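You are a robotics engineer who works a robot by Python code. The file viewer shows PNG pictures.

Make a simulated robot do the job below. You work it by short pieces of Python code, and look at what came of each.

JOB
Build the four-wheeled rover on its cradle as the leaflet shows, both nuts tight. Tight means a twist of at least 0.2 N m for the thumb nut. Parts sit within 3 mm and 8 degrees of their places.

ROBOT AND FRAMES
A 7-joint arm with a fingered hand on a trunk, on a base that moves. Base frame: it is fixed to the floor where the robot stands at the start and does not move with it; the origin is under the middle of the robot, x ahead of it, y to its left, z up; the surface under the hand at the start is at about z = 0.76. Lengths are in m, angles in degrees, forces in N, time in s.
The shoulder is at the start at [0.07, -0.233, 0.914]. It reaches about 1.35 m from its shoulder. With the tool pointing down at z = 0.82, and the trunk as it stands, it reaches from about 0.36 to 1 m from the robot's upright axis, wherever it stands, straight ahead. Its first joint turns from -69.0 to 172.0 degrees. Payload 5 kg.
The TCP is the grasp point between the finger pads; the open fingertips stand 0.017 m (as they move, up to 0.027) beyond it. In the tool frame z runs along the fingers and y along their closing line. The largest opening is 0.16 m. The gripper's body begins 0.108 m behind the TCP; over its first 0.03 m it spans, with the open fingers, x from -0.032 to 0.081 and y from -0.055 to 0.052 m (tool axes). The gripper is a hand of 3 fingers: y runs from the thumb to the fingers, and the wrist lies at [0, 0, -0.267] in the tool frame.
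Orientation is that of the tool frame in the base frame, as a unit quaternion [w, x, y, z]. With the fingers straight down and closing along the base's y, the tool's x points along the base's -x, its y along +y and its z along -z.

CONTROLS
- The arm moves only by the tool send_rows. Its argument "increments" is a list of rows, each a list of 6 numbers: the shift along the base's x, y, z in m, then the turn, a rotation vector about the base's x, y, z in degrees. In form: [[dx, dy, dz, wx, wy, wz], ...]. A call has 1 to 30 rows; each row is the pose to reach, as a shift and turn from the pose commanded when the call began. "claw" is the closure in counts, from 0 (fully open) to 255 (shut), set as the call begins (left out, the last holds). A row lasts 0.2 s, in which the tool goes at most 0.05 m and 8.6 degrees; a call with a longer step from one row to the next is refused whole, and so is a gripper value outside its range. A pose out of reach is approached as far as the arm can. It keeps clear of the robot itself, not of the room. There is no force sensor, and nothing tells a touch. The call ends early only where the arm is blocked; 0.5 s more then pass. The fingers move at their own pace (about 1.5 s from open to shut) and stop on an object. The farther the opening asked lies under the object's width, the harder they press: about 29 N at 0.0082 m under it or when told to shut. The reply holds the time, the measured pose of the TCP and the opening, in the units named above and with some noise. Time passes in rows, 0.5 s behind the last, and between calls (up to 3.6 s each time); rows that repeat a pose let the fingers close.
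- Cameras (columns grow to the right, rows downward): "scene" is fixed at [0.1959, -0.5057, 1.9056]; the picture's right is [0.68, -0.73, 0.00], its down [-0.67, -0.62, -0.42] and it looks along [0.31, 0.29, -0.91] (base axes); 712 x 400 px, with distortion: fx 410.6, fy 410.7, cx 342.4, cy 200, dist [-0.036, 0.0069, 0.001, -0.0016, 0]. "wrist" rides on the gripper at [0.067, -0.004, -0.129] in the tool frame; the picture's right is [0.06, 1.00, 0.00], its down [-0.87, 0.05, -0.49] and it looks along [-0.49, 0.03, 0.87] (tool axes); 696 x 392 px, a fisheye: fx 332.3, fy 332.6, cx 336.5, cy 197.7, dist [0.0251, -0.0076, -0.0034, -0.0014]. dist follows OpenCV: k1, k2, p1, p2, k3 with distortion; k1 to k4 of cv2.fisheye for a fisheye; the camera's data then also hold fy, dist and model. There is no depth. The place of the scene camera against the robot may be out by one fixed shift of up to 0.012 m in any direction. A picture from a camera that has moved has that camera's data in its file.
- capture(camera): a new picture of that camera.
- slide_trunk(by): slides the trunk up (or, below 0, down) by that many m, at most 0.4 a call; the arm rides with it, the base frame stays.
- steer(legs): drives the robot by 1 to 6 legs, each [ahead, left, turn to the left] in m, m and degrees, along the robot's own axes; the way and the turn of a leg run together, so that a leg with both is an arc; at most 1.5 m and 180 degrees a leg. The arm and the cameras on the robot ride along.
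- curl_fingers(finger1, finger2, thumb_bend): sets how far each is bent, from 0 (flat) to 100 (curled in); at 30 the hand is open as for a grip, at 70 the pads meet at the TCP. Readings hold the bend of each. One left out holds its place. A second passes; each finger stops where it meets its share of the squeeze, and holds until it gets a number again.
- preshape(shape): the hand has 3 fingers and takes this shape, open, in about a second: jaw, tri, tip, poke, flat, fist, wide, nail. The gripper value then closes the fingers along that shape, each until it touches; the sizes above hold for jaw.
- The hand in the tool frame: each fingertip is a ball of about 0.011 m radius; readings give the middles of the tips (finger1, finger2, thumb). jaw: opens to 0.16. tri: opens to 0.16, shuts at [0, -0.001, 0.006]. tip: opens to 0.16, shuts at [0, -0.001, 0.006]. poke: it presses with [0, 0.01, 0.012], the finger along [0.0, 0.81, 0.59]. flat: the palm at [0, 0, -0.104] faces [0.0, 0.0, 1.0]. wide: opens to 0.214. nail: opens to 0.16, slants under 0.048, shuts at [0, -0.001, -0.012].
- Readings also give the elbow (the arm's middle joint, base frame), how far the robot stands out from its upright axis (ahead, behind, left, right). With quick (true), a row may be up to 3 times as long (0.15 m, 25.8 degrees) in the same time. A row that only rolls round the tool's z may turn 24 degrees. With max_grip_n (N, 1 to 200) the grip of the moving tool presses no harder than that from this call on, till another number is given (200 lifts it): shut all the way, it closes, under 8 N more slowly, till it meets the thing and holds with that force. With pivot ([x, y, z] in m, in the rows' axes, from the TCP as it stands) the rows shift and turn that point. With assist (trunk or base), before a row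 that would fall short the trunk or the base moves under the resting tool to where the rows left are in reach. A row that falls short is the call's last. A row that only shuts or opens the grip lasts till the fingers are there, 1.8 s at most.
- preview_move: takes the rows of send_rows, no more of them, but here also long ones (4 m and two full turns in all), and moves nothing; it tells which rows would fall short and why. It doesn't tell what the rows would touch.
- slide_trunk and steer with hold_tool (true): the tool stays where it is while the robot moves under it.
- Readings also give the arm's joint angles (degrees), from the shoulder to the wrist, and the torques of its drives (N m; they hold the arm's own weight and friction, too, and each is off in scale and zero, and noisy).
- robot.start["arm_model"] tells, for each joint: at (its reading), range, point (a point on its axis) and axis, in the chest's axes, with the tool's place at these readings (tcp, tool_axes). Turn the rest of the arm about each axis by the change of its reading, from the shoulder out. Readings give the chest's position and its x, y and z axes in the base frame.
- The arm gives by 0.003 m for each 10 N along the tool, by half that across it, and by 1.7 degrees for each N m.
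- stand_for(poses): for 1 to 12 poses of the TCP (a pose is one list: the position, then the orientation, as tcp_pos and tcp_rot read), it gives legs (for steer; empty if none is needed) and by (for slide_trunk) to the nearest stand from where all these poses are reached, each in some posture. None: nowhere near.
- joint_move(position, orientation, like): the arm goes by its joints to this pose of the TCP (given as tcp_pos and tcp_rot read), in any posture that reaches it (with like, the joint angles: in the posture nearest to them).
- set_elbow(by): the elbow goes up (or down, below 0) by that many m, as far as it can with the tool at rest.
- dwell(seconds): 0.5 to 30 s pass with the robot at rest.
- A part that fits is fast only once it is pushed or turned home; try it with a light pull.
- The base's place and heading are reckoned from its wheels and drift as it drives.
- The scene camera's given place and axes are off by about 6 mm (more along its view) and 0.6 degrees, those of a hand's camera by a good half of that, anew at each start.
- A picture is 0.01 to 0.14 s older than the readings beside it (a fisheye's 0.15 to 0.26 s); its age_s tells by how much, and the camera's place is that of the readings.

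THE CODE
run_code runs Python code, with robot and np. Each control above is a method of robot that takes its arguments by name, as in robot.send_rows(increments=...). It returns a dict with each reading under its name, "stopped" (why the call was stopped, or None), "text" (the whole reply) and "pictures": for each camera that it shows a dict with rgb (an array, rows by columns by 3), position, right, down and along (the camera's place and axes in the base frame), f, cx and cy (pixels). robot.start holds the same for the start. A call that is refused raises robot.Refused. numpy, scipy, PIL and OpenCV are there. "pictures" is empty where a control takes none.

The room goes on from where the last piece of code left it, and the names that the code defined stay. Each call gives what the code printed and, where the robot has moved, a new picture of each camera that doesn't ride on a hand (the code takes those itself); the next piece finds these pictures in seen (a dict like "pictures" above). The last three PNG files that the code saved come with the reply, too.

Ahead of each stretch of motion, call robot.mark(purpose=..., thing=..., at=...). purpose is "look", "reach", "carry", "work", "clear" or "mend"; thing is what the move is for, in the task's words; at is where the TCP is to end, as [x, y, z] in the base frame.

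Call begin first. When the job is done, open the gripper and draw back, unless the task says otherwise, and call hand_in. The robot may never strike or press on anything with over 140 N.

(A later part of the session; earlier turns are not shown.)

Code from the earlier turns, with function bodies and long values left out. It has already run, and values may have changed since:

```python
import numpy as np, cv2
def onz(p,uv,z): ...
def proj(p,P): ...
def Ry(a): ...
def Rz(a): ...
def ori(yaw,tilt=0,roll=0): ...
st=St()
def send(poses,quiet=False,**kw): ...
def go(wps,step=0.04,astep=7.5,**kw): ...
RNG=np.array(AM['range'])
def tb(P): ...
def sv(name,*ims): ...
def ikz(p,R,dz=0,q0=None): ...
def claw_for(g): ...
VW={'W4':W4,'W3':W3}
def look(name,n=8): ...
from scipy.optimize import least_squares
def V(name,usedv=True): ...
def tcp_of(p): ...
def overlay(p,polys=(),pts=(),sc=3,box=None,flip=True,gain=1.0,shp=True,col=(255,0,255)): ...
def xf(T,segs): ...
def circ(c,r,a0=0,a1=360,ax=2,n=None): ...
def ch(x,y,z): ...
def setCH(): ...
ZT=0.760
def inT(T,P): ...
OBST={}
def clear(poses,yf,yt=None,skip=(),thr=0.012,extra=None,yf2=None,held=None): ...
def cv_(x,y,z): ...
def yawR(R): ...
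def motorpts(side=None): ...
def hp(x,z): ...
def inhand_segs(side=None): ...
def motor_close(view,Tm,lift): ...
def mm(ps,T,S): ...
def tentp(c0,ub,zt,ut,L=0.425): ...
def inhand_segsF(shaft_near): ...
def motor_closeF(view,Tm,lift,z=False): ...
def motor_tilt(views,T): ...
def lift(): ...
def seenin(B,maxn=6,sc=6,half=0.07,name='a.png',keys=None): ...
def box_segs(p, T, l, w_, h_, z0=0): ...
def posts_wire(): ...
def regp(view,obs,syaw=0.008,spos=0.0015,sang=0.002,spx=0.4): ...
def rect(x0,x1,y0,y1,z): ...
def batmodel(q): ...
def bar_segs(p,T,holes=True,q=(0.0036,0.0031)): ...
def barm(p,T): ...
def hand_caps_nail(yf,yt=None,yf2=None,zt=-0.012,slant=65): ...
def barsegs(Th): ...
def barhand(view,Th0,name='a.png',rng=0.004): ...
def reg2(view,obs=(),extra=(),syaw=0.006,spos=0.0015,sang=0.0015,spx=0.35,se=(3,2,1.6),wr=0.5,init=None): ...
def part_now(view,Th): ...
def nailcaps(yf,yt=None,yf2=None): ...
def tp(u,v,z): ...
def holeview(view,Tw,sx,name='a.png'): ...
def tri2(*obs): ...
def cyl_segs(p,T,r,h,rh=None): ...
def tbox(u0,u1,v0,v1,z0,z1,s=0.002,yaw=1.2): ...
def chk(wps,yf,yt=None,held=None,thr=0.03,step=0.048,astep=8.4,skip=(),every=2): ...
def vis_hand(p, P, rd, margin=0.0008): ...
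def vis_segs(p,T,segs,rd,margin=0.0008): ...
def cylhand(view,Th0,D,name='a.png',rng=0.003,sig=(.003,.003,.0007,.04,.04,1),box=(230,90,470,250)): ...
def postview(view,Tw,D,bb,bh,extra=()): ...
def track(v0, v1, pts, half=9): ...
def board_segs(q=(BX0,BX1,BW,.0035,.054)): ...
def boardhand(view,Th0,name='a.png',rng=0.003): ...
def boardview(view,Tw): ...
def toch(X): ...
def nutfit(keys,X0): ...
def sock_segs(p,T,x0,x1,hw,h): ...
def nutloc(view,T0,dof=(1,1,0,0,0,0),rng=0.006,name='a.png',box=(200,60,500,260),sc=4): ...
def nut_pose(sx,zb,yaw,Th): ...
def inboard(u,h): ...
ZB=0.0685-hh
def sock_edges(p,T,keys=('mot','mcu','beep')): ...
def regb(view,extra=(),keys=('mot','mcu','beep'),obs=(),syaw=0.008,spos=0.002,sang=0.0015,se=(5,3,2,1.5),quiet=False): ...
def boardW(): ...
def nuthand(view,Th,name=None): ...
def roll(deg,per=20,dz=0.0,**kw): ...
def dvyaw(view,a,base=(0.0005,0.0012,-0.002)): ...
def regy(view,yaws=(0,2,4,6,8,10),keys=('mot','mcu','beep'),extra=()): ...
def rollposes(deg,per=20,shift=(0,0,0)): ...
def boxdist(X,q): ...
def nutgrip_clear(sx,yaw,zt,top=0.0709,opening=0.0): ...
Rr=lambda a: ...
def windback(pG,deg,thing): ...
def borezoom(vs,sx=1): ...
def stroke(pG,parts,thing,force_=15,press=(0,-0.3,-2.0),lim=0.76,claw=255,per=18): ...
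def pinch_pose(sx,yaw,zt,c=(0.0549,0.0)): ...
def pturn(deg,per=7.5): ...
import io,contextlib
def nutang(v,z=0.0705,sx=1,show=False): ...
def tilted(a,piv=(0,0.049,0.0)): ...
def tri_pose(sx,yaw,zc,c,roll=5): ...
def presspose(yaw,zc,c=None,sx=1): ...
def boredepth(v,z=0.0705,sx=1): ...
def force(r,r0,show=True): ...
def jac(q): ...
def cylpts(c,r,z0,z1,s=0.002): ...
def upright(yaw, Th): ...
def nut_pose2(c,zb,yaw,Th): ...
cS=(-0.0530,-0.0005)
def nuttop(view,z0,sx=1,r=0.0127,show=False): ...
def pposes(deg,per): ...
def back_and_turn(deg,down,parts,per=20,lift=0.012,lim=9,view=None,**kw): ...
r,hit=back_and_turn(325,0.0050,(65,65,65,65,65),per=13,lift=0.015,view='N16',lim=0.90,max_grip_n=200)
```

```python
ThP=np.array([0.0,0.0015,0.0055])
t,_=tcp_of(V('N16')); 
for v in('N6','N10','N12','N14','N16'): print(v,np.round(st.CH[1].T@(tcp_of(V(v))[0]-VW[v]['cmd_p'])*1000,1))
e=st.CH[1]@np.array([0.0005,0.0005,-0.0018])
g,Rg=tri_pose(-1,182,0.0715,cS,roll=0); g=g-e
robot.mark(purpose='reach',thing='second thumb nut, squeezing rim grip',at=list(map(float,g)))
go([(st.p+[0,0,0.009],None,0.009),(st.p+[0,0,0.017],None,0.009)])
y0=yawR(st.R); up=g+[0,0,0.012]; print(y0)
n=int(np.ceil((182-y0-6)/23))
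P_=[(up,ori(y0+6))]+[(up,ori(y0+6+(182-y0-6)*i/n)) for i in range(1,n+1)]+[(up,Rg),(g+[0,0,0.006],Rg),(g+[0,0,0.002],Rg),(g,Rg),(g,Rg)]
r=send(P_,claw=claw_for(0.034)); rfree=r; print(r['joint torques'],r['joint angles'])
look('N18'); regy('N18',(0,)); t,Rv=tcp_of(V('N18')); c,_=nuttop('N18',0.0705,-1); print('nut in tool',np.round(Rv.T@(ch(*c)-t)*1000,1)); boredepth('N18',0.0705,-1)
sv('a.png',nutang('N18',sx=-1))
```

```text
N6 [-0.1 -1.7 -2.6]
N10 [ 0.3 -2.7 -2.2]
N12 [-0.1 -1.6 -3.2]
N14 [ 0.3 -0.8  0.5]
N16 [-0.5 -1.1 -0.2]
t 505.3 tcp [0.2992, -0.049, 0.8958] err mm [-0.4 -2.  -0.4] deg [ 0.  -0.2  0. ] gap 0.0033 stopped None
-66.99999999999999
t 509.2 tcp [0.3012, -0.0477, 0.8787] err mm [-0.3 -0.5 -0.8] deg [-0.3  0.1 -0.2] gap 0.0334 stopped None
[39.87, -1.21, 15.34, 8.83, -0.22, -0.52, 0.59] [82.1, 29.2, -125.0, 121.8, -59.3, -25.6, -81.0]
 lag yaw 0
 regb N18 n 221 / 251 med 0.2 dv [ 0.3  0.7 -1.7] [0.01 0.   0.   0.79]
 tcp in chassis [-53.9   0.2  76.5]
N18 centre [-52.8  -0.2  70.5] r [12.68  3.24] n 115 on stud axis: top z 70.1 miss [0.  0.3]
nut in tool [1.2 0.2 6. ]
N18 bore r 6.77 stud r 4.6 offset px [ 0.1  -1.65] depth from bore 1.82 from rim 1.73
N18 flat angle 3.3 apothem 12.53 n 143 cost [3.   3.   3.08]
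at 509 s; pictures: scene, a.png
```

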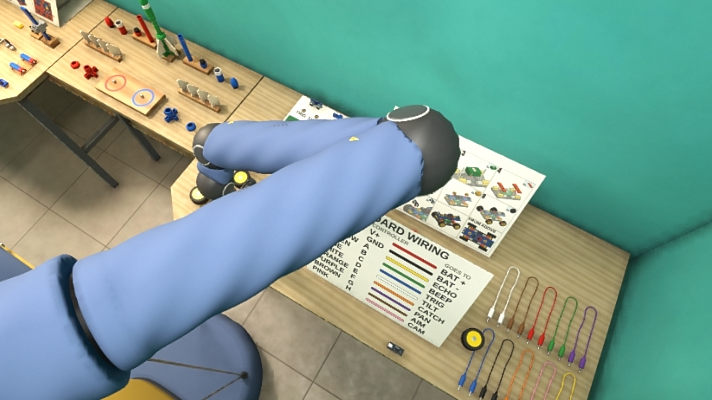

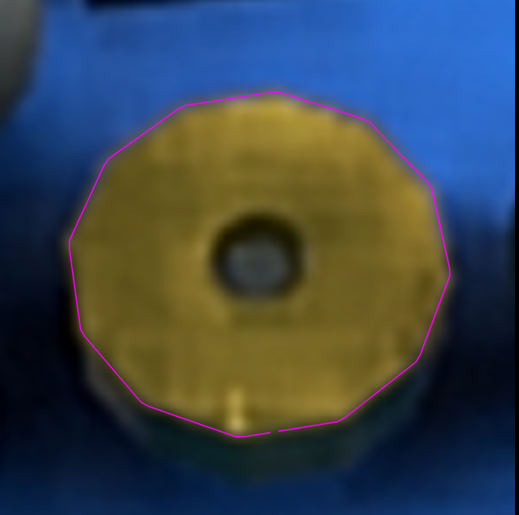

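```python
robot.mark(purpose='work',thing='tighten the second thumb nut',at=list(map(float,st.p)))
q=st.p+cv_(1.2,1.0,0.8)
r=send([(q,st.R.copy())]*4,claw=claw_for(0.010)); force(r,rfree); print(r['fingertips'],r['joint torques'])
up_=(np.array(r['tcp_pos'])-st.p)[2]
look('N19'); regy('N19',(0,)); sv('a.png',nutang('N19',sx=-1))
```

```text
t 510.4 tcp [0.3021, -0.0473, 0.8806] err mm [-0.3 -1.3  0.3] deg [-0.2  0.2 -0.3] gap 0.0195 stopped None
  F(chassis axes) [ 0.1  0.4 -9.7] resid [ 0.25  0.63  0.03 -0.14  0.04  0.05 -0.11]
[[0.0147, 0.0149, 0.0041], [-0.0149, 0.0165, 0.0042], [0.0007, -0.0141, 0.0008]] [36.19, -0.61, 12.67, 6.89, -0.02, -0.5, 0.48]
 lag yaw 0
 regb N19 n 218 / 240 med 0.27 dv [ 0.1  1.4 -2.8] [ 0.01  0.02 -0.    0.  ]
 tcp in chassis [-52.1   2.   77.1]
N19 flat angle 3.6 apothem 12.4 n 46 cost [0.57 0.57 0.57]
at 510 s; pictures: scene, a.png
```

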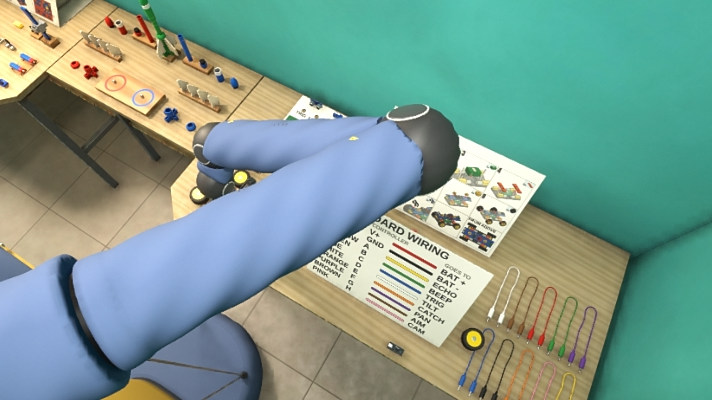

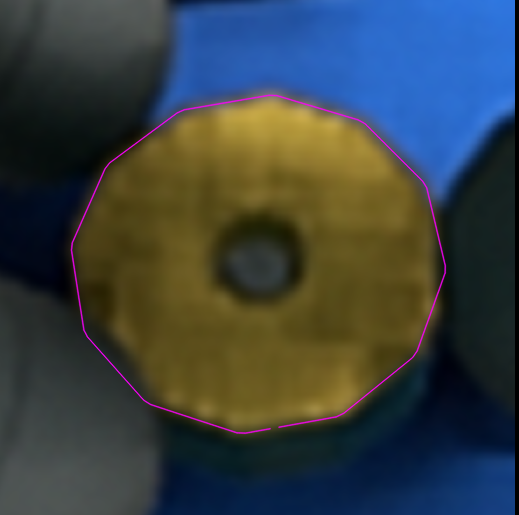

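```python
r=go([(st.p.copy(),None),(st.p+[0,0,-0.0055],None,0.003)]); force(r,rfree); print(r['fingertips'],r['joint torques'])
ims=[];k=20
for i in range(3):
    r=pturn(-26,5.2); force(r,rfree)
    v='N%d'%k; k+=1; look(v); regy(v,(0,2,4)); ims.append(nutang(v,sx=-1))
    if r['joint torques'][6]>0.93 or (np.array(r['tcp_pos'])-st.p)[2]<0.006: break
sv('a.png',np.hstack(ims))
```

```text
t 511.2 tcp [0.3032, -0.0465, 0.8834] err mm [ 0.8 -0.5  8.6] deg [ 0.   0.  -0.2] gap 0.0159 stopped None
  F(chassis axes) [  2.1   1.9 -23.4] resid [-0.28 -1.22  0.43 -0.36 -0.1   0.06 -0.09]
[[0.0146, 0.0135, 0.0035], [-0.0146, 0.0148, 0.0034], [0.0007, -0.0098, -0.0002]] [31.21, -2.75, 10.27, 3.33, 0.38, -0.98, 0.5]
t 512.7 tcp [0.3033, -0.0466, 0.8829] err mm [ 0.2 -0.5  8.1] deg [-0.1  0.2  0.5] gap 0.0169 stopped None
  yaw 156 J7 -56.3 torque [30.87, -1.48, 9.88, 3.5, 0.4, -0.77, 0.88] [[0.015, 0.0137, 0.0042], [-0.0146, 0.0148, 0.0034], [0.0007, -0.0098, -0.0002]]
  F(chassis axes) [  1.4   1.8 -23.6] resid [-0.13  0.03  0.49 -0.46 -0.02  0.11  0.29]
 lag yaw 0
 regb N20 n 284 / 303 med 0.24 dv [ 0.2  0.9 -1.7] [0.02 0.   0.01 1.47]
 tcp in chassis [-50.7   1.4  80.2]
N20 flat angle 8.3 apothem 12.36 n 15 cost [0.35 0.35 0.35]
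t 514.0 tcp [0.3071, -0.0485, 0.8818] err mm [ 3.5 -2.   7. ] deg [0.3 0.  0.6] gap 0.017 stopped None
  yaw 130 J7 -31.3 torque [26.61, -3.85, 10.31, 7.52, 1.8, 1.01, 0.94] [[0.0145, 0.012, 0.0039], [-0.0148, 0.0169, 0.0055], [0.0001, -0.0091, -0.0016]]
  F(chassis axes) [ -4.7   6.4 -23. ] resid [-0.64  0.79  0.9  -0.55 -0.    0.15  0.35]
 lag yaw 4
 regb N21 n 358 / 394 med 0.21 dv [ 0.3  0.6 -0.5] [ 0.02 -0.05 -0.   -0.25]
 tcp in chassis [-48.9  -0.3  80.6]
N21 flat angle 7.1 apothem 12.11 n 21 cost [0.38 0.38 0.85]
at 514 s; pictures: scene, a.png
```

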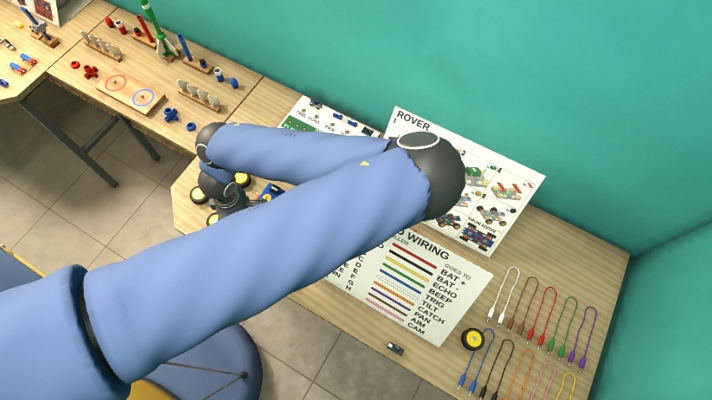

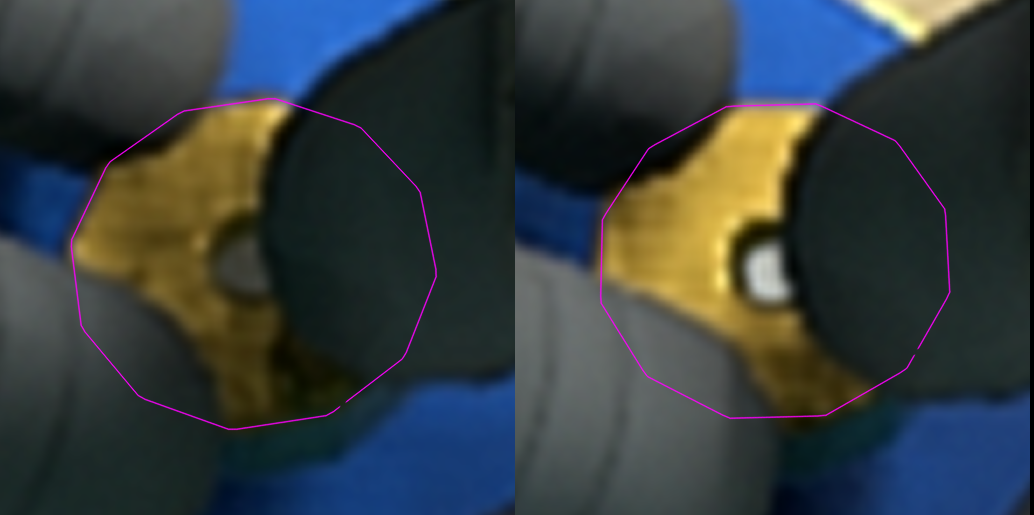

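```python
r=go([(st.p+cv_(-1.5,0,-4.5),None,0.0025)]); force(r,rfree); print(r['fingertips'],r['joint torques'])
r=pturn(-18,4.5); force(r,rfree)
look('N22'); regy('N22',(0,2,4)); sv('a.png',np.hstack([nutang(v,sx=-1) for v in('N21','N22')]))
t,Rv=tcp_of(V('N22')); print([np.round(st.CH[1].T@(t+Rv@X-st.CH[0])*1000,1) for X in r['fingertips']])
```

```text
t 514.5 tcp [0.307, -0.0485, 0.8816] err mm [ 4.9 -1.6 11.3] deg [ 0.3 -0.2  0.5] gap 0.0171 stopped None
  F(chassis axes) [ -7.6   8.6 -38.3] resid [-0.77  1.38  0.74 -0.29  0.04  0.09  0.4 ]
[[0.0145, 0.012, 0.0039], [-0.0148, 0.0169, 0.0055], [0.0001, -0.0091, -0.0016]] [18.16, -4.44, 5.43, 6.87, 2.54, 1.81, 0.99]
t 515.7 tcp [0.3055, -0.0482, 0.8818] err mm [ 3.1 -0.9 11.5] deg [-0.3 -0.2  1. ] gap 0.0177 stopped None
  yaw 112 J7 -13.9 torque [22.31, -4.57, 8.85, 4.98, 3.23, 0.74, 1.17] [[0.0145, 0.012, 0.0039], [-0.0148, 0.0169, 0.0055], [0.0001, -0.0091, -0.0016]]
  F(chassis axes) [ -3.1  10.2 -35.3] resid [-0.79  1.69  1.06 -0.57  0.04  0.17  0.58]
 lag yaw 4
 regb N22 n 381 / 432 med 0.21 dv [ 0.4 -1.3 -1.1] [ 0.03 -0.05 -0.01 -0.78]
 tcp in chassis [-49.3  -1.5  80.3]
N21 flat angle 7.1 apothem 12.11 n 21 cost [0.38 0.38 0.85]
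N22 flat angle 12.5 apothem 12.23 n 16 cost [0.08 0.08 0.08]
[array([-57.4, -18.4,  76.5]), array([-69.2,   8.8,  74.6]), array([-40.4,   0.6,  82. ])]
at 516 s; pictures: scene, a.png
```

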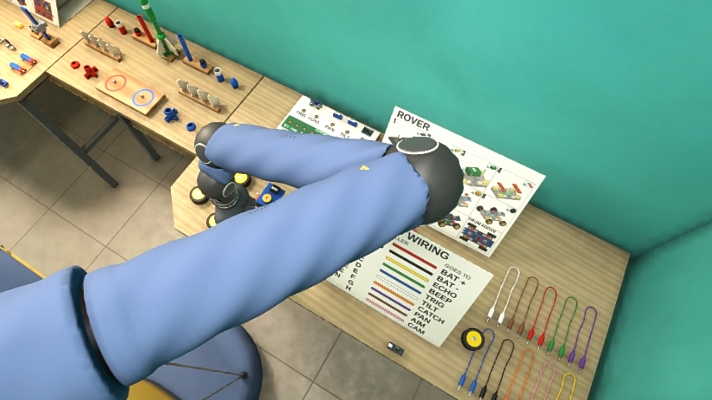

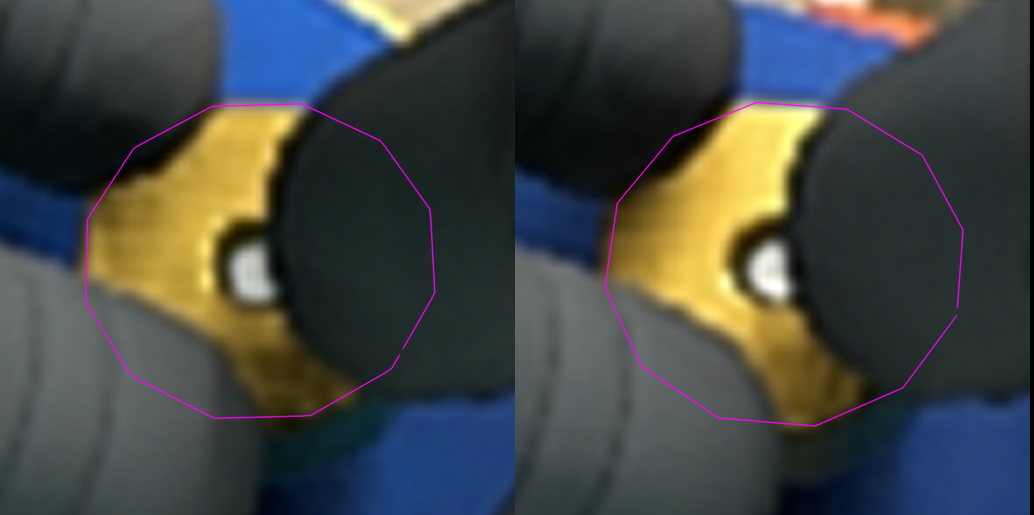

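```python
OBST['nutN']=inT(st.CH,cylpts(cS,.013,ZB,.0707))
Wg={'A':np.array([0.415,0.135,0.781]),'B':np.array([0.29,0.185,0.781]),'C':np.array([0.265,0.075,0.781]),'D':tp(0.377,-0.769,0.781)}
def hubdet(v,X,half=45):
    p=V(v); u=proj(p,X); 
    if not(20<u[0]<676 and 20<u[1]<372) or (X-p['position'])@p['along']<=0: return None
    img=VW[v]['rgb'].astype(float); hsv=cv2.cvtColor(VW[v]['rgb'],cv2.COLOR_RGB2HSV)
    m=((img[...,0]>190)&(img[...,1]>190)&(img[...,0]-img[...,2]>65)&(img[...,1]>img[...,0]-12)).astype(np.uint8)
    n,lab,stt,cen=cv2.connectedComponentsWithStats(m); best=None
    for i in range(1,n):
        if stt[i,4]<120: continue
        d=np.linalg.norm(cen[i]-u)
        if d<25 and(best is None or d<best[0]): best=(d,i)
    if best is None: return None
    cs,_=cv2.findContours((lab==best[1]).astype(np.uint8),cv2.RETR_EXTERNAL,cv2.CHAIN_APPROX_NONE); c=max(cs,key=len)[:,0].astype(float)
    Q=np.array([onz(p,q,X[2]) for q in c])[:,:2]
    A=np.c_[2*Q,np.ones(len(Q))]; s=np.linalg.lstsq(A,(Q**2).sum(1),rcond=None)[0]; rr=np.sqrt(s[2]+s[0]**2+s[1]**2); rs=np.linalg.norm(Q-s[:2],axis=1)-rr
    return s[:2],rr,rs.std(),p['position']
keys=[k for k in VW if not k.endswith('_raw') and VW[k].get('model')=='fisheye' and k[0] in 'IJKLMN']
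WO={}
for w,X in Wg.items():
    WO[w]=[]
    for v in keys:
        o=hubdet(v,X)
        if o and o[2]<0.0009 and o[1]>0.015: WO[w].append((v,)+o)
    print(w); print('  ',[(o[0],np.round(tb(np.r_[o[1],0])[:2]*1000,1).tolist(),round(o[2]*1000,1)) for o in WO[w]])
```

```text
A
   [('J4', [435.0, 42.5], np.float64(19.4)), ('J5', [435.1, 42.7], np.float64(19.3)), ('J6', [434.6, 44.5], np.float64(19.4)), ('J7', [436.4, 44.5], np.float64(19.4)), ('M7', [429.8, 48.4], np.float64(19.4)), ('M17', [437.5, 43.3], np.float64(19.6)), ('M18', [435.7, 44.3], np.float64(19.6)), ('M20', [433.4, 46.2], np.float64(19.5)), ('M22', [433.1, 46.0], np.float64(19.5)), ('M23', [433.5, 45.1], np.float64(19.5)), ('M24', [433.1, 44.6], np.float64(19.3)), ('M36', [436.5, 44.0], np.float64(19.5)), ('N8', [433.1, 44.4], np.float64(19.3)), ('N20', [432.2, 43.5], np.float64(19.0)), ('N21', [433.4, 44.9], np.float64(19.2))]
B
   [('I0', [321.4, 118.4], np.float64(19.2)), ('M4', [322.4, 118.6], np.float64(18.9)), ('M6', [321.4, 120.5], np.float64(19.3)), ('M26', [323.6, 121.5], np.float64(19.2))]
C
   [('I0', [279.6, 16.9], np.float64(19.0)), ('I1', [278.0, 17.8], np.float64(19.0)), ('I4', [276.3, 14.8], np.float64(19.2)), ('K4', [278.5, 18.7], np.float64(19.5)), ('L4', [279.8, 18.1], np.float64(19.4)), ('M0', [280.0, 18.1], np.float64(19.2)), ('M1', [280.7, 18.1], np.float64(19.2)), ('M2', [282.0, 18.7], np.float64(19.3)), ('M3', [282.2, 19.0], np.float64(19.4)), ('M4', [280.5, 17.7], np.float64(19.2)), ('M11', [285.6, 18.7], np.float64(19.1)), ('M14', [279.9, 18.7], np.float64(19.5)), ('M26', [280.4, 19.2], np.float64(19.5)), ('M28', [283.8, 21.5], np.float64(19.3)), ('M29', [284.0, 21.1], np.float64(19.5)), ('M30', [282.8, 20.7], np.float64(19.5)), ('N18', [278.5, 16.9], np.float64(19.4)), ('N19',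 [280.4, 18.2], np.float64(19.4)), ('N22', [278.7, 17.4], np.float64(19.0))]
D
   []
at 516 s; pictures: none, as the robot has not moved
```

```python
def tri_hub(w,bad=()):
    O=[o for o in WO[w] if o[0] not in bad and o[0] in st.dv]
    def res(x):
        out=[]
        for v,c,rr,sd,cam in O:
            X=np.r_[c,0.781]; d=(cam-X)/(cam-X)[2]; out+=list((X+d*(x[2]-0.781))[:2]-x[:2])
        return np.array(out)*1000
    s=least_squares(res,np.r_[O[0][1],0.781],loss='soft_l1',x_scale=0.001); print(w,len(O),np.round(tb(s.x)*1000,1),'rms',np.round(np.std(s.fun),2)); return s.x
WH={w:tri_hub(w,('M7','M11','M17')) for w in 'ABC'}
def wheel_wire(T,R_=0.0285,H=0.021,s=0.003):
    return xf(T,[circ((0,0,H),0.0194),circ((0,0,H-s),R_),circ((0,0,s),R_)])
ims=[]
for w,v in(('A','M23'),('A','N21'),('B','M26'),('C','M26'),('C','N22'),('C','M14')):
    p=V(v); X=WH[w]; u=proj(p,X-[0,0,0.01]); T=(np.r_[X[:2],X[2]-0.021],np.eye(3))
    ims.append(overlay(p,wheel_wire(T),sc=5.5,box=(u[0]-47,u[1]-42,u[0]+47,u[1]+42),gain=1.7)[:460,:515])
sv('a.png',np.vstack([np.hstack(ims[:3]),np.hstack(ims[3:])]))
ims=[]
for (sx,sy),v in(((1,1),'M5'),((-1,1),'M5'),((1,1),'M25'),((1,-1),'M4'),((-1,-1),'N21'),((1,-1),'M29')):
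    p=V(v); u=proj(p,ch(sx*.0682,sy*.054,0.014))
    th=np.linspace(0,2*np.pi,20); W_=[np.c_[sx*.0682+.0027*np.cos(th),sy*y+0*th,.014+.0027*np.sin(th)] for y in(.047,.060)]
    ims.append(overlay(p,xf(st.CH,W_),sc=10,box=(u[0]-26,u[1]-23,u[0]+26,u[1]+23),gain=1.0)[:460,:515])
sv('b.png',np.vstack([np.hstack(ims[:3]),np.hstack(ims[3:])]))
```

```text
A 11 [431.6  41.8 785.4] rms 1.07
B 3 [321.9 121.4 779.7] rms 1.05
C 15 [280.4  18.7 780.7] rms 1.54
at 516 s; pictures: a.png, b.png
```

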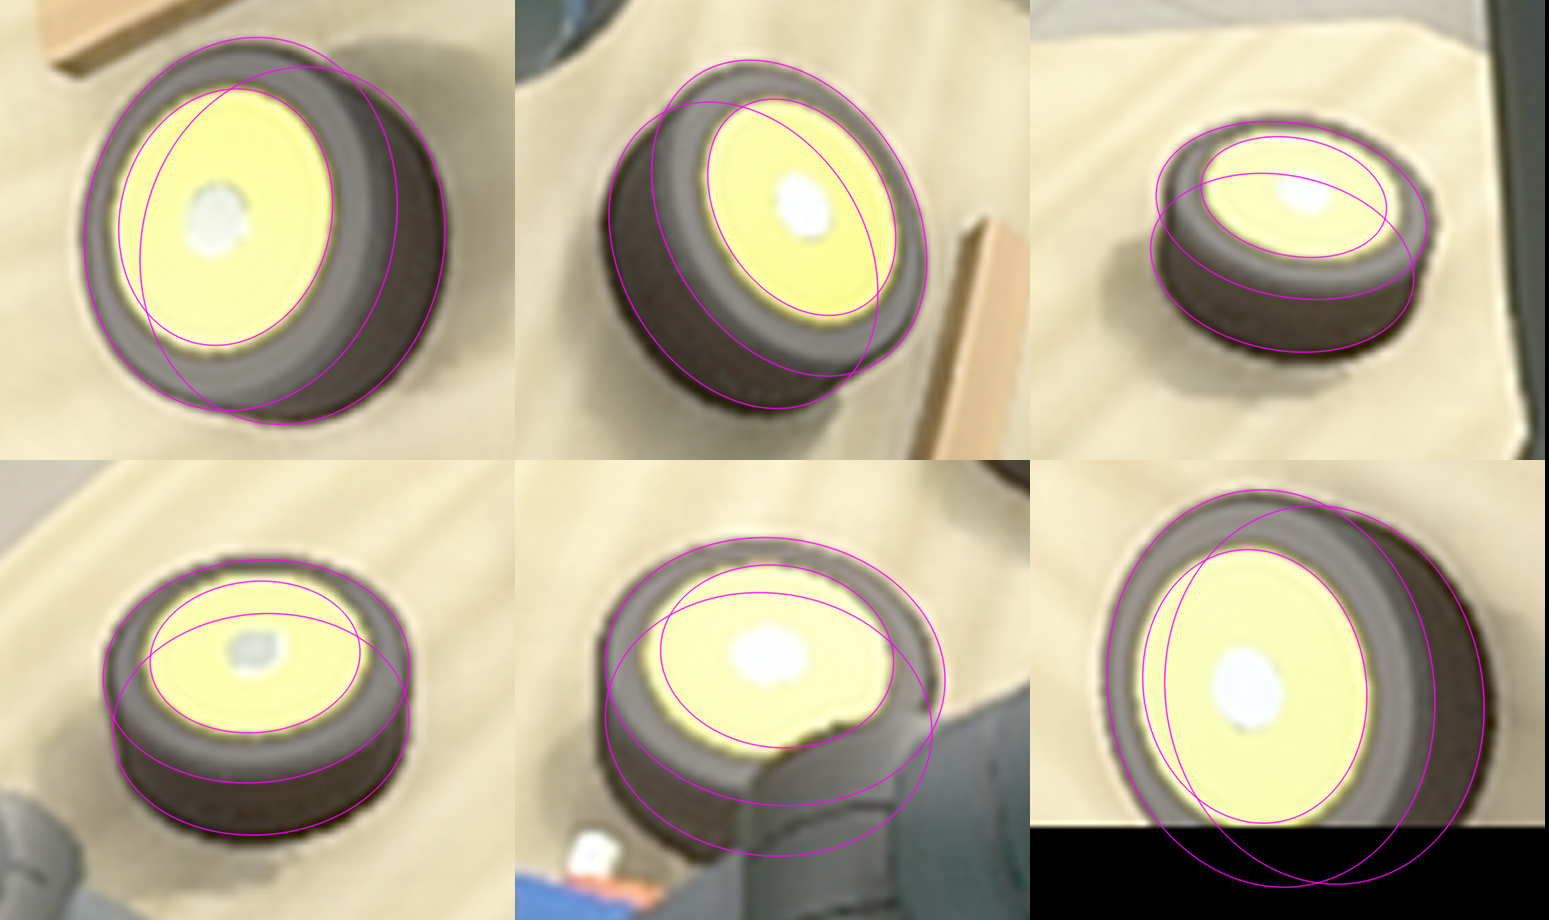

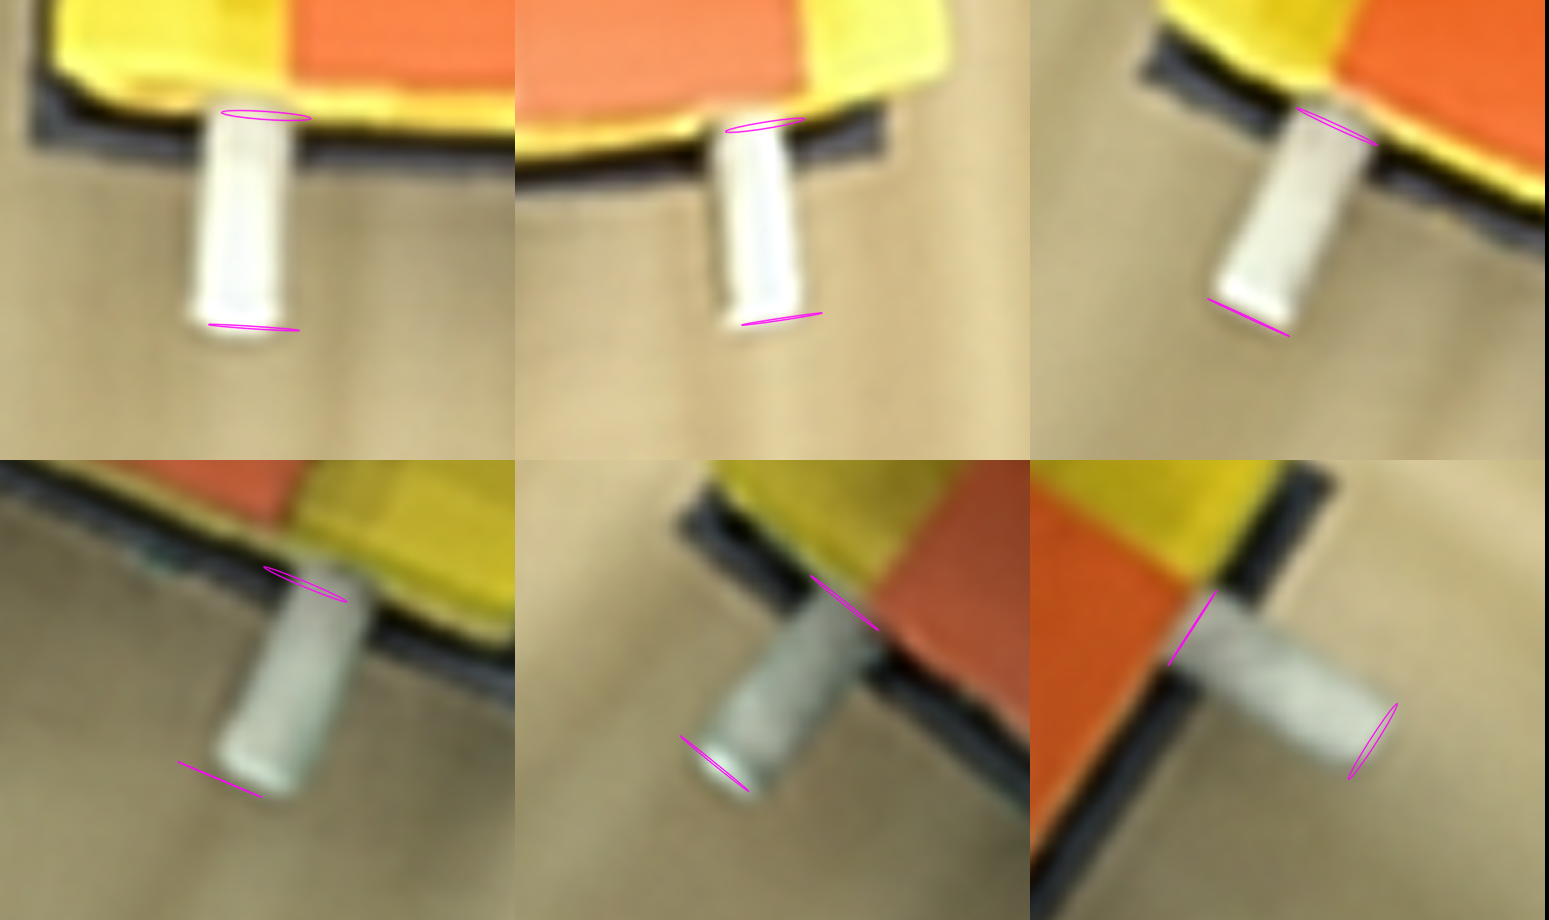

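```python
WR,WWd=0.0285,0.022
for w in 'ABC':
    WH[w][2]=0.782; OBST['wh'+w]=cylpts(WH[w],WR,0.76,0.783)
OBST['green']=tbox(0.268,0.296,-0.230,-0.202,0.76,0.785)
SK=11.2; cP=np.array([0.0075,0.0015,0.0055]); HG=0.0128
def wpick(X,psi,A,side=1):
    R_=ori(psi,A*side)@Rz(SK*side); c=cP*[side,1,1]
    return np.r_[X[:2],ZT+HG]-R_@c,R_
def wTh(A,side=1):
    p_,R_=wpick(np.zeros(3),0,A,side); return (R_.T@(np.array([0,0,ZT])-p_),R_.T)
def wmount(sx,sy,A,gam,yin=0.052,side=1,Th=None):
    psi=12.57+90*sy*side
    R_=st.CH[1]@Ry(-gam)@st.CH[1].T@ori(psi,(A-90)*side)@Rz(SK*side); Th=wTh(A,side) if Th is None else Th
    return ch(sx*.0682,sy*yin,0.014)-R_@Th[0],R_
from scipy.spatial import cKDTree
def quietclear(P_,yf,**k):
    with contextlib.redirect_stdout(io.StringIO()): b=clear(P_,yf,**k)
    k_=min(b,key=lambda k:b[k][0]); return k_,round(b[k_][0]*1000,1),str(b[k_][1])
def margin(q): q=np.array(q,float); return int(min((q-RNG[:,0]).min(),(RNG[:,1]-q).min()))
print(RNG)
for side in(1,-1):
  for sx,sy in((1,1),(-1,1),(1,-1),(-1,-1)):
    for A in(45,55):
        out=[]
        for gam in(-15,0,15,30,45):
            P_=wmount(sx,sy,A,gam,side=side); q,ok,cl=ikz(*P_,0)
            out.append((gam,ok,margin(q),cl,q[6],q[5],quietclear([P_],0.038,skip=('table',))[:2]))
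        print(side,sx,sy,A,out)
```

```text
[[ -66.  170.]
 [ -23.  147.]
 [-147.  147.]
 [   2.  144.]
 [ -84.   84.]
 [-115.  115.]
 [-172.  172.]]
1 1 1 45 [(-15, True, 0, 0.305, -3, 19, ('motFL', np.float64(9.4))), (0, True, 1, 0.352, 15, 7, ('walls', np.float64(4.7))), (15, True, 0, 0.356, 32, -3, ('walls', np.float64(3.8))), (30, False, 0, 0.387, 49, -10, ('walls', np.float64(3.8))), (45, False, 0, 0.391, 65, -15, ('walls', np.float64(6.1)))]
1 1 1 55 [(-15, True, 6, 0.296, 0, 14, ('motFL', np.float64(9.4))), (0, True, 7, 0.326, 17, 0, ('walls', np.float64(4.7))), (15, True, 5, 0.33, 33, -12, ('walls', np.float64(3.8))), (30, True, 1, 0.335, 51, -21, ('walls', np.float64(3.9))), (45, False, 0, 0.396, 69, -25, ('walls', np.float64(6.2)))]
1 -1 1 45 [(-15, True, 3, 0.363, 16, 15, ('walls', np.float64(3.3))), (0, True, 2, 0.372, 33, 5, ('walls', np.float64(4.5))), (15, False, 0, 0.385, 49, -2, ('motNL', np.float64(9.8))), (30, False, 0, 0.395, 66, -8, ('whC', np.float64(9.6))), (45, False, 0, 0.375, 82, -10, ('whC', np.float64(3.6)))]
1 -1 1 55 [(-15, True, 8, 0.337, 17, 9, ('walls', np.float64(3.2))), (0, True, 7, 0.349, 33, -3, ('walls', np.float64(4.4))), (15, True, 4, 0.363, 51, -12, ('motNL', np.float64(9.7))), (30, False, 0, 0.398, 69, -18, ('whC', np.float64(8.5))), (45, False, 0, 0.384, 87, -20, ('whC', np.float64(3.3)))]
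1 1 -1 45 [(-15, False, 0, 0.005, -172, 32, ('card', np.float64(-41.1))), (0, False, 0, 0.012, -172, 20, ('card', np.float64(-38.7))), (15, False, 0, 0.027, -172, 12, ('card', np.float64(-30.6))), (30, False, 0, 0.033, -172, 8, ('card', np.float64(-27.7))), (45, False, 0, 0.302, -28, -115, ('card', np.float64(-18.8)))]
1 1 -1 55 [(-15, False, 0, 0.029, -172, 26, ('card', np.float64(-47.9))), (0, False, 0, 0.042, -172, 12, ('card', np.float64(-29.7))), (15, False, 0, 0.06, -172, 1, ('card', np.float64(-10.0))), (30, False, 0, 0.071, -172, -5, ('card', np.float64(-5.9))), (45, False, 0, 0.364, 172, -110, ('card', np.float64(4.9)))]
1 -1 -1 45 [(-15, False, 0, 0.014, -172, 22, ('green', np.float64(-0.2))), (0, False, 0, 0.041, -172, 13, ('walls', np.float64(4.7))), (15, False, 0, 0.058, -172, 6, ('motNR', np.float64(9.4))), (30, False, 0, 0.305, 172, -112, ('barN', np.float64(8.9))), (45, False, 0, 0.237, -55, -115, ('barN', np.float64(10.1)))]
1 -1 -1 55 [(-15, False, 0, 0.033, -172, 14, ('green', np.float64(-0.6))), (0, False, 0, 0.07, -172, 2, ('walls', np.float64(4.7))), (15, False, 0, 0.09, -172, -7, ('motNR', np.float64(9.4))), (30, False, 0, 0.099, -172, -10, ('barN', np.float64(8.9))), (45, False, 0, 0.238, -64, -115, ('barN', np.float64(10.1)))]
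-1 1 1 45 [(-15, True, 0, 0.31, 156, 18, ('whA', np.float64(8.1))), (0, False, 0, 0.355, 172, 5, ('walls', np.float64(4.5))), (15, True, 0, 0.356, -169, -3, ('walls', np.float64(3.3))), (30, False, 0, 0.388, -153, -10, ('walls', np.float64(3.4))), (45, False, 0, 0.388, -137, -15, ('walls', np.float64(6.7)))]
-1 1 1 55 [(-15, True, 5, 0.301, 158, 13, ('motFL', np.float64(9.3))), (0, False, 0, 0.325, 172, -4, ('walls', np.float64(4.4))), (15, True, 4, 0.33, -168, -11, ('walls', np.float64(3.2))), (30, True, 1, 0.335, -151, -20, ('walls', np.float64(3.3))), (45, False, 0, 0.398, -133, -25, ('cradle', np.float64(6.1)))]
-1 -1 1 45 [(-15, False, 0, 0.36, 172, 13, ('whC', np.float64(2.0))), (0, False, 0, 0.344, 172, 0, ('walls', np.float64(4.7))), (15, False, 0, 0.387, -152, -2, ('motNL', np.float64(9.7))), (30, False, 0, 0.392, -136, -8, ('barN', np.float64(8.9))), (45, False, 0, 0.371, -121, -10, ('barN', np.float64(10.1)))]
-1 -1 1 55 [(-15, False, 0, 0.319, 172, 6, ('whC', np.float64(2.5))), (0, False, 0, 0.295, 172, -10, ('walls', np.float64(4.7))), (15, True, 3, 0.365, -151, -12, ('motNL', np.float64(9.7))), (30, False, 0, 0.4, -133, -18, ('barN', np.float64(8.9))), (45, False, 0, 0.38, -116, -20, ('barN', np.float64(10.1)))]
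-1 1 -1 45 [(-15, True, 38, -0.047, -64, 23, ('card', np.float64(-36.2))), (0, True, 48, -0.042, -72, 13, ('card', np.float64(-37.2))), (15, True, 43, -0.013, -82, 6, ('card', np.float64(-34.7))), (30, True, 40, 0.011, -95, 2, ('card', np.float64(-20.6))), (45, True, 40, 0.026, -109, 2, ('card', np.float64(-12.3)))]
-1 1 -1 55 [(-15, True, 33, -0.039, -60, 15, ('card', np.float64(-42.1))), (0, True, 42, -0.032, -68, 2, ('card', np.float64(-33.6))), (15, True, 39, 0.004, -79, -8, ('card', np.float64(-12.2))), (30, True, 35, 0.032, -94, -13, ('card', np.float64(-20.6))), (45, True, 35, 0.05, -111, -13, ('card', np.float64(-20.5)))]
-1 -1 -1 45 [(-15, True, 41, 0.037, -63, 14, ('walls', np.float64(3.3))), (0, True, 35, 0.073, -74, 5, ('walls', np.float64(4.5))), (15, True, 31, 0.104, -87, -1, ('motNR', np.float64(9.4))), (30, True, 30, 0.128, -102, -3, ('green', np.float64(4.9))), (45, True, 31, 0.143, -118, 0, ('green', np.float64(-1.2)))]
-1 -1 -1 55 [(-15, True, 37, 0.043, -59, 5, ('walls', np.float64(3.2))), (0, True, 31, 0.086, -69, -7, ('walls', np.float64(4.4))), (15, True, 27, 0.122, -84, -15, ('motNR', np.float64(9.3))), (30, True, 25, 0.15, -103, -18, ('green', np.float64(4.4))), (45, True, 27, 0.168, -121, -14, ('green', np.float64(-1.8)))]
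at 516 s; pictures: none, as the robot has not moved
```

```python
def ikb(p,R,dz=0,j7=(0,100,-100)):
    best=None
    for s in j7:
        q0=np.array([80,30,-115,115,-60,-20,s],float); q,ok,cl=ikz(p,R,dz,q0)
        sc_=(ok,margin(q))
        if best is None or sc_>best[0]: best=(sc_,q,ok,cl)
    return best[1:]
for sx,sy in((1,-1),(-1,-1)):
    for A in(50,55,60,65):
        out=[]
        for gam in(0,15,25,35,45):
            P_=wmount(sx,sy,A,gam); q,ok,cl=ikb(*P_); c=quietclear([P_],0.038,skip=[k for k in OBST if k!='card']+['table'])
            out.append((gam,ok,margin(q),cl,q[6],float(c[1]),c[2]))
        print(sx,sy,A,out)
print('pick')
for w in 'ABC':
    for A in(50,55,60,65):
        out=[]
        for psi in(-20,12,45,75,102):
            P_=wpick(WH[w],psi,A); q,ok,cl=ikb(*P_); c=quietclear([P_],0.05,skip=['wh'+w,'table']); c2=quietclear([P_],0.05,skip=list(OBST))
            out.append((psi,ok,margin(q),cl,q[6],c[0],float(c[1]),float(c2[1]),c2[2]))
        print(w,A,out)
```

```text
1 -1 50 [(0, True, 39, -0.033, 129, -37.3, 'neck'), (15, True, 41, 0.0, 118, -20.6, 'neck'), (25, True, 38, 0.017, 109, -19.4, 'palm'), (35, True, 37, 0.031, 100, -14.2, 'palm'), (45, True, 38, 0.04, 90, -7.0, 'palm')]
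1 -1 55 [(0, True, 36, -0.027, 131, -29.7, 'neck'), (15, True, 38, 0.008, 120, -10.0, 'palm'), (25, True, 36, 0.027, 111, -8.9, 'palm'), (35, True, 35, 0.042, 100, -2.4, 'palm'), (45, True, 35, 0.052, 89, 4.9, 'palm')]
1 -1 60 [(0, True, 33, -0.021, 134, -17.9, 'neck'), (15, True, 37, 0.016, 122, -0.8, 'palm'), (25, True, 34, 0.036, 112, 2.5, 'palm'), (35, True, 33, 0.052, 100, 9.5, 'palm'), (45, True, 33, 0.062, 88, 16.6, 'palm')]
1 -1 65 [(0, True, 30, -0.011, 137, -4.6, 'neck'), (15, True, 35, 0.025, 125, 9.8, 'palm'), (25, True, 32, 0.046, 114, 14.2, 'palm'), (35, True, 31, 0.061, 100, 21.3, 'palm'), (45, True, 32, 0.072, 86, 28.4, 'palm')]
-1 -1 50 [(0, True, 33, 0.085, 129, 36.1, 'f2prox'), (15, True, 29, 0.118, 115, 44.4, 'f2prox'), (25, True, 28, 0.135, 104, 49.6, 'f2prox'), (35, True, 28, 0.149, 93, 55.9, 'f2prox'), (45, True, 29, 0.158, 82, 63.1, 'f2prox')]
-1 -1 55 [(0, True, 31, 0.091, 132, 40.7, 'f2prox'), (15, True, 26, 0.126, 117, 48.3, 'f2prox'), (25, True, 25, 0.145, 105, 53.9, 'f2prox'), (35, True, 26, 0.16, 92, 60.7, 'f2prox'), (45, True, 27, 0.169, 80, 68.4, 'f2prox')]
-1 -1 60 [(0, True, 29, 0.096, 135, 45.3, 'f2prox'), (15, True, 25, 0.134, 119, 52.3, 'f2prox'), (25, True, 23, 0.154, 105, 58.4, 'f2prox'), (35, True, 23, 0.169, 91, 65.7, 'f2prox'), (45, True, 25, 0.18, 77, 73.8, 'f2prox')]
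-1 -1 65 [(0, True, 28, 0.102, 138, 49.5, 'f2prox'), (15, True, 23, 0.141, 122, 56.6, 'f2prox'), (25, True, 21, 0.163, 106, 63.3, 'f2prox'), (35, True, 22, 0.179, 89, 71.0, 'f2prox'), (45, True, 24, 0.189, 74, 76.9, 'f2mid')]
pick
A 50 [(-20, True, 12, 0.162, 62, 'strip2', 10.2, -0.6, 'thtip'), (12, True, 17, 0.142, 20, 'walls', 5.4, -0.6, 'thtip'), (45, True, 40, 0.15, -29, 'motFL', -12.8, -0.6, 'thtip'), (75, True, 45, 0.058, -34, 'pcb', -23.3, -0.6, 'thtip'), (102, True, 55, -0.007, -43, 'pcb', -19.8, -0.6, 'thtip')]
A 55 [(-20, True, 9, 0.158, 64, 'whB', -0.8, -0.7, 'thtip'), (12, True, 13, 0.176, 97, 'whC', -0.8, -0.7, 'thtip'), (45, True, 41, 0.156, -35, 'motFL', -17.1, -0.7, 'thtip'), (75, True, 46, 0.053, -35, 'pcb', -33.0, -0.7, 'thtip'), (102, True, 56, -0.022, -46, 'sock', -31.8, -0.7, 'thtip')]
A 60 [(-20, True, 7, 0.151, 66, 'whB', -13.3, -0.9, 'thtip'), (12, True, 13, 0.176, 107, 'whC', -13.4, -0.9, 'thtip'), (45, True, 42, 0.16, -38, 'motFL', -14.4, -0.9, 'thtip'), (75, True, 47, 0.049, -37, 'sock', -39.2, -0.9, 'thtip'), (102, True, 59, -0.035, -47, 'sock', -39.2, -0.9, 'thtip')]
A 65 [(-20, True, 4, 0.146, 69, 'whB', -21.1, -3.1, 'cam'), (12, True, 13, 0.17, 110, 'whC', -20.8, -3.1, 'cam'), (45, True, 45, 0.161, -40, 'pcb', -22.2, -3.1, 'cam'), (75, True, 49, 0.045, -38, 'sock', -39.6, -3.1, 'cam'), (102, True, 61, -0.046, -48, 'pcb', -39.8, -3.1, 'cam')]
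B 50 [(-20, True, 3, 0.172, 59, 'whC', 19.9, -0.6, 'thtip'), (12, True, 21, 0.14, 80, 'whC', 1.8, -0.6, 'thtip'), (45, True, 36, 0.206, -47, 'whC', 9.5, -0.6, 'thtip'), (75, True, 38, 0.159, -38, 'whC', 12.0, -0.6, 'thtip'), (102, True, 45, 0.086, -44, 'cradle', 10.2, -0.6, 'thtip')]
B 55 [(-20, True, 1, 0.167, 62, 'whC', 19.8, -0.7, 'thtip'), (12, True, 16, 0.139, 87, 'whC', -0.5, -0.7, 'thtip'), (45, True, 37, 0.197, -51, 'whC', 4.2, -0.7, 'thtip'), (75, True, 39, 0.158, -41, 'whC', 0.6, -0.7, 'thtip'), (102, True, 47, 0.076, -46, 'cradle', 4.7, -0.7, 'thtip')]
B 60 [(-20, False, 0, 0.166, 64, 'whC', 19.8, -0.9, 'thtip'), (12, True, 12, 0.141, 92, 'whC', -2.9, -0.9, 'thtip'), (45, True, 39, 0.189, -54, 'whC', -1.0, -0.9, 'thtip'), (75, True, 40, 0.155, -44, 'whC', -9.0, -0.9, 'thtip'), (102, True, 49, 0.065, -48, 'sock', -9.9, -0.9, 'thtip')]
B 65 [(-20, False, 0, 0.169, 66, 'whC', 19.7, -3.1, 'cam'), (12, True, 7, 0.144, 95, 'whC', -6.7, -3.1, 'cam'), (45, True, 41, 0.182, -55, 'whC', -6.2, -3.1, 'cam'), (75, True, 42, 0.151, -45, 'whC', -14.2, -3.1, 'cam'), (102, True, 51, 0.055, -49, 'sock', -29.4, -3.1, 'cam')]
C 50 [(-20, True, 2, 0.187, 65, 'whB', 8.5, -0.6, 'thtip'), (12, True, 16, 0.151, 95, 'walls', -0.6, -0.6, 'thtip'), (45, True, 30, 0.243, -48, 'motNL', -17.0, -0.6, 'thtip'), (75, True, 32, 0.167, -41, 'sock', -28.6, -0.6, 'thtip'), (102, True, 39, 0.079, -48, 'sock', -35.4, -0.6, 'thtip')]
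C 55 [(-20, False, 0, 0.175, 68, 'whB', 8.0, -0.7, 'thtip'), (12, True, 11, 0.147, 98, 'walls', 1.2, -0.7, 'thtip'), (45, True, 31, 0.237, -51, 'motNL', -16.8, -0.7, 'thtip'), (75, True, 34, 0.16, -44, 'pcb', -35.2, -0.7, 'thtip'), (102, True, 41, 0.072, -49, 'nutN', -38.4, -0.7, 'thtip')]
C 60 [(-20, False, 0, 0.165, 70, 'whB', 7.5, -0.9, 'thtip'), (12, True, 6, 0.144, 100, 'walls', 3.3, -0.9, 'thtip'), (45, True, 33, 0.231, -53, 'motNL', -17.2, -0.9, 'thtip'), (75, True, 36, 0.151, -46, 'pcb', -30.0, -0.9, 'thtip'), (102, True, 44, 0.059, -53, 'pcb', -39.1, -0.9, 'thtip')]
C 65 [(-20, False, 0, 0.16, 71, 'whB', 7.0, -3.1, 'cam'), (12, True, 2, 0.142, 101, 'walls', 5.7, -3.1, 'cam'), (45, True, 36, 0.225, -54, 'walls', -17.6, -3.1, 'cam'), (75, True, 38, 0.141, -47, 'pcb', -20.0, -3.1, 'cam'), (102, True, 46, 0.045, -52, 'pcb', -38.1, -3.1, 'cam')]
at 516 s; pictures: none, as the robot has not moved
```

```python
from scipy.spatial import ConvexHull
_th=np.radians(np.arange(0,360,3.0)); _ph=np.radians([-90,-67,-45,-22,0,0,22,45,67,90]); _top=np.array([0]*5+[1]*5)
def wheel_surf(sh):
    R_,W_,s=sh[:3]; rr=R_-s+s*np.cos(_ph); zz=np.where(_top,W_-s,s)+s*np.sin(_ph)
    return np.stack([rr[:,None]*np.cos(_th),rr[:,None]*np.sin(_th),zz[:,None]+0*_th],-1).reshape(-1,3)
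def imsample(img,U): return cv2.remap(img,U[...,0].astype(np.float32),U[...,1].astype(np.float32),cv2.INTER_CUBIC,borderMode=cv2.BORDER_REPLICATE)
def sil_meas(p,rd,T,sh,se,ming=12,n=90):
    P=inT(T,wheel_surf(sh)); U=proj(p,P); hv=ConvexHull(U).vertices; A=U[hv]; B=np.roll(A,-1,0); L=np.linalg.norm(B-A,axis=1); cs=np.r_[0,np.cumsum(L)]
    s=(np.arange(n)+.5)/n*cs[-1]; i=np.searchsorted(cs,s)-1; f=((s-cs[i])/L[i])[:,None]; i0=hv[i]; i1=np.roll(hv,-1)[i]
    u=A[i]*(1-f)+B[i]*f; d=(B-A)[i]/L[i,None]; N=np.c_[d[:,1],-d[:,0]]
    N*=np.sign(((u-U.mean(0))*N).sum(1))[:,None]
    ts=np.arange(-se-1,se+1.01,0.25); g=p['rgb'].astype(np.float32).mean(2)
    pr=imsample(g,u[:,None]+ts[None,:,None]*N[:,None]); gr=(pr[:,4:]-pr[:,:-4]); tt=ts[2:-2]
    k=gr.argmax(1); ok=(gr.max(1)>ming)&(k>1)&(k<len(tt)-2); off=np.zeros(n)
    for j in np.where(ok)[0]:
        a,b=max(0,k[j]-5),min(len(tt),k[j]+6); w=np.clip(gr[j,a:b]-0.4*gr[j,k[j]],0,None); off[j]=(w*tt[a:b]).sum()/w.sum()
    Pw=P[i0]*(1-f)+P[i1]*f
    ok&=(u[:,0]>3)&(u[:,0]<692)&(u[:,1]>3)&(u[:,1]<388)
    if rd is not None: ok&=vis_hand(p,Pw,rd,0.001)
    return dict(i0=i0[ok],i1=i1[ok],f=f[ok],N=N[ok],m=(u+off[:,None]*N)[ok])
def sil_res(p,T,sh,M):
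    U=proj(p,inT(T,wheel_surf(sh)[np.r_[M['i0'],M['i1']]])); n=len(M['i0']); u=U[:n]*(1-M['f'])+U[n:]*M['f']
    return ((u-M['m'])*M['N']).sum(1)
VS=[('A',v) for v in('J4','J5','J6','J7','M20','M22','M23','M24','N8','N21')]+[('C',v) for v in('I0','K4','L4','M0','M2','M26','M29','M30','N18','N19')]+[('B',v) for v in('I0','M26','M6')]
sh=np.array([0.0285,0.022,0.004]); C_=[]
for w,v in VS:
    o=[o for o in WO[w] if o[0]==v][0]; C_.append(o[1])
C_=np.array(C_)
for se in(4,2.5,1.5):
    Ms=[sil_meas(V(v),VW[v]['rd'],(np.r_[c,ZT],np.eye(3)),sh,se) for (w,v),c in zip(VS,C_)]; PV=[V(v) for w,v in VS]
    def res(x): return np.concatenate([sil_res(PV[i],(np.r_[x[3+2*i:5+2*i],ZT],np.eye(3)),x[:3],Ms[i]) for i in range(len(VS))])
    s=least_squares(res,np.r_[sh,C_.ravel()],loss='cauchy',f_scale=0.3,x_scale=0.001); sh=s.x[:3]; C_=s.x[3:].reshape(-1,2)
    print(np.round(sh*1000,2),'med',np.round(np.median(np.abs(s.fun)),3),len(s.fun))
for (w,v),c,M,pv in zip(VS,C_,Ms,PV):
    s=least_squares(lambda x:sil_res(pv,(np.r_[x[:2],ZT+x[2]],np.eye(3)),sh,M),[*c,0],loss='cauchy',f_scale=0.3,x_scale=0.001)
    print(w,v,np.round(tb(np.r_[c,0])[:2]*1000,1),'n',len(M['f']),'free z',round(s.x[2]*1000,1))
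```

```text
[2.857e+01 1.979e+01 1.000e-02] med 0.128 1982
[28.61 19.44 -0.23] med 0.115 1977
[28.85 19.74  0.25] med 0.117 1970
A J4 [434.5  42. ] n 82 free z -0.2
A J5 [434.5  42.2] n 82 free z -0.0
A J6 [433.7  43.9] n 79 free z 1.2
A J7 [435.3  43.9] n 76 free z 1.9
A M20 [433.2  45.5] n 90 free z 0.5
A M22 [432.7  45.3] n 90 free z 0.9
A M23 [433.1  44.6] n 90 free z 0.3
A M24 [432.8  44. ] n 62 free z -0.1
A N8 [432.9  43.6] n 90 free z -0.3
A N21 [433.1  43.9] n 90 free z -0.5
C I0 [280.3  17.1] n 83 free z -1.5
C K4 [278.4  18.1] n 90 free z 1.7
C L4 [280.4  17.8] n 90 free z -0.6
C M0 [280.5  17.8] n 90 free z -0.9
C M2 [282.5  18.4] n 90 free z -1.4
C M26 [280.9  18.4] n 90 free z 0.7
C M29 [284.2  20.4] n 90 free z 0.6
C M30 [282.9  20. ] n 81 free z 1.0
C N18 [278.7  16.3] n 90 free z -0.8
C N19 [280.6  17.6] n 90 free z -0.8
B I0 [322.3 118.5] n 90 free z -1.1
B M26 [323.9 120.6] n 75 free z 1.2
B M6 [321.8 119.9] n 90 free z -1.4
at 516 s; pictures: none, as the robot has not moved
```

```python
C0=C_.copy(); out={}
for s0 in(0.0005,0.002,0.003,0.004):
    sh=np.array([0.029,0.021+s0*0.5,s0]); C_=C0.copy()
    for se in(2.5,1.5):
        Ms=[sil_meas(PV[i],VW[v]['rd'],(np.r_[C_[i],ZT],np.eye(3)),sh,se) for i,(w,v) in enumerate(VS)]
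        def res(x): return np.concatenate([sil_res(PV[i],(np.r_[x[2+2*i:4+2*i],ZT],np.eye(3)),np.r_[x[:2],s0],Ms[i]) for i in range(len(VS))])
        s=least_squares(res,np.r_[sh[:2],C_.ravel()],loss='cauchy',f_scale=0.3,x_scale=0.001); sh[:2]=s.x[:2]; C_=s.x[2:].reshape(-1,2)
    print(np.round(sh*1000,2),'med',np.round(np.median(np.abs(s.fun)),3),'cost',round(s.cost,1),len(s.fun)); out[s0]=(sh.copy(),C_.copy())
def sil_poly(p,T,sh):
    U=proj(p,inT(T,wheel_surf(sh))); hv=ConvexHull(U).vertices; return U[np.r_[hv,hv[0]]]
ims=[]
for s0 in(0.0005,0.003):
  sh,C_=out[s0]
  for i in(6,9,15):
    p=PV[i]; T=(np.r_[C_[i],ZT],np.eye(3)); u=proj(p,T[0]+[0,0,0.011])
    ims.append(overlay(p,[sil_poly(p,T,sh)]+xf(T,[circ((0,0,sh[1]),0.0200)]),sc=6.5,box=(u[0]-40,u[1]-40,u[0]+40,u[1]+40),gain=1.5,shp=False)[:515,:515])
sv('a.png',np.vstack([np.hstack(ims[:3]),np.hstack(ims[3:])]))
```

```text
[28.59 20.34  0.5 ] med 0.119 cost 22.3 1971
[28.53 22.22  2.  ] med 0.125 cost 25.0 1969
[28.49 23.5   3.  ] med 0.128 cost 27.7 1968
[28.45 24.77  4.  ] med 0.134 cost 31.1 1967
at 516 s; pictures: a.png
```

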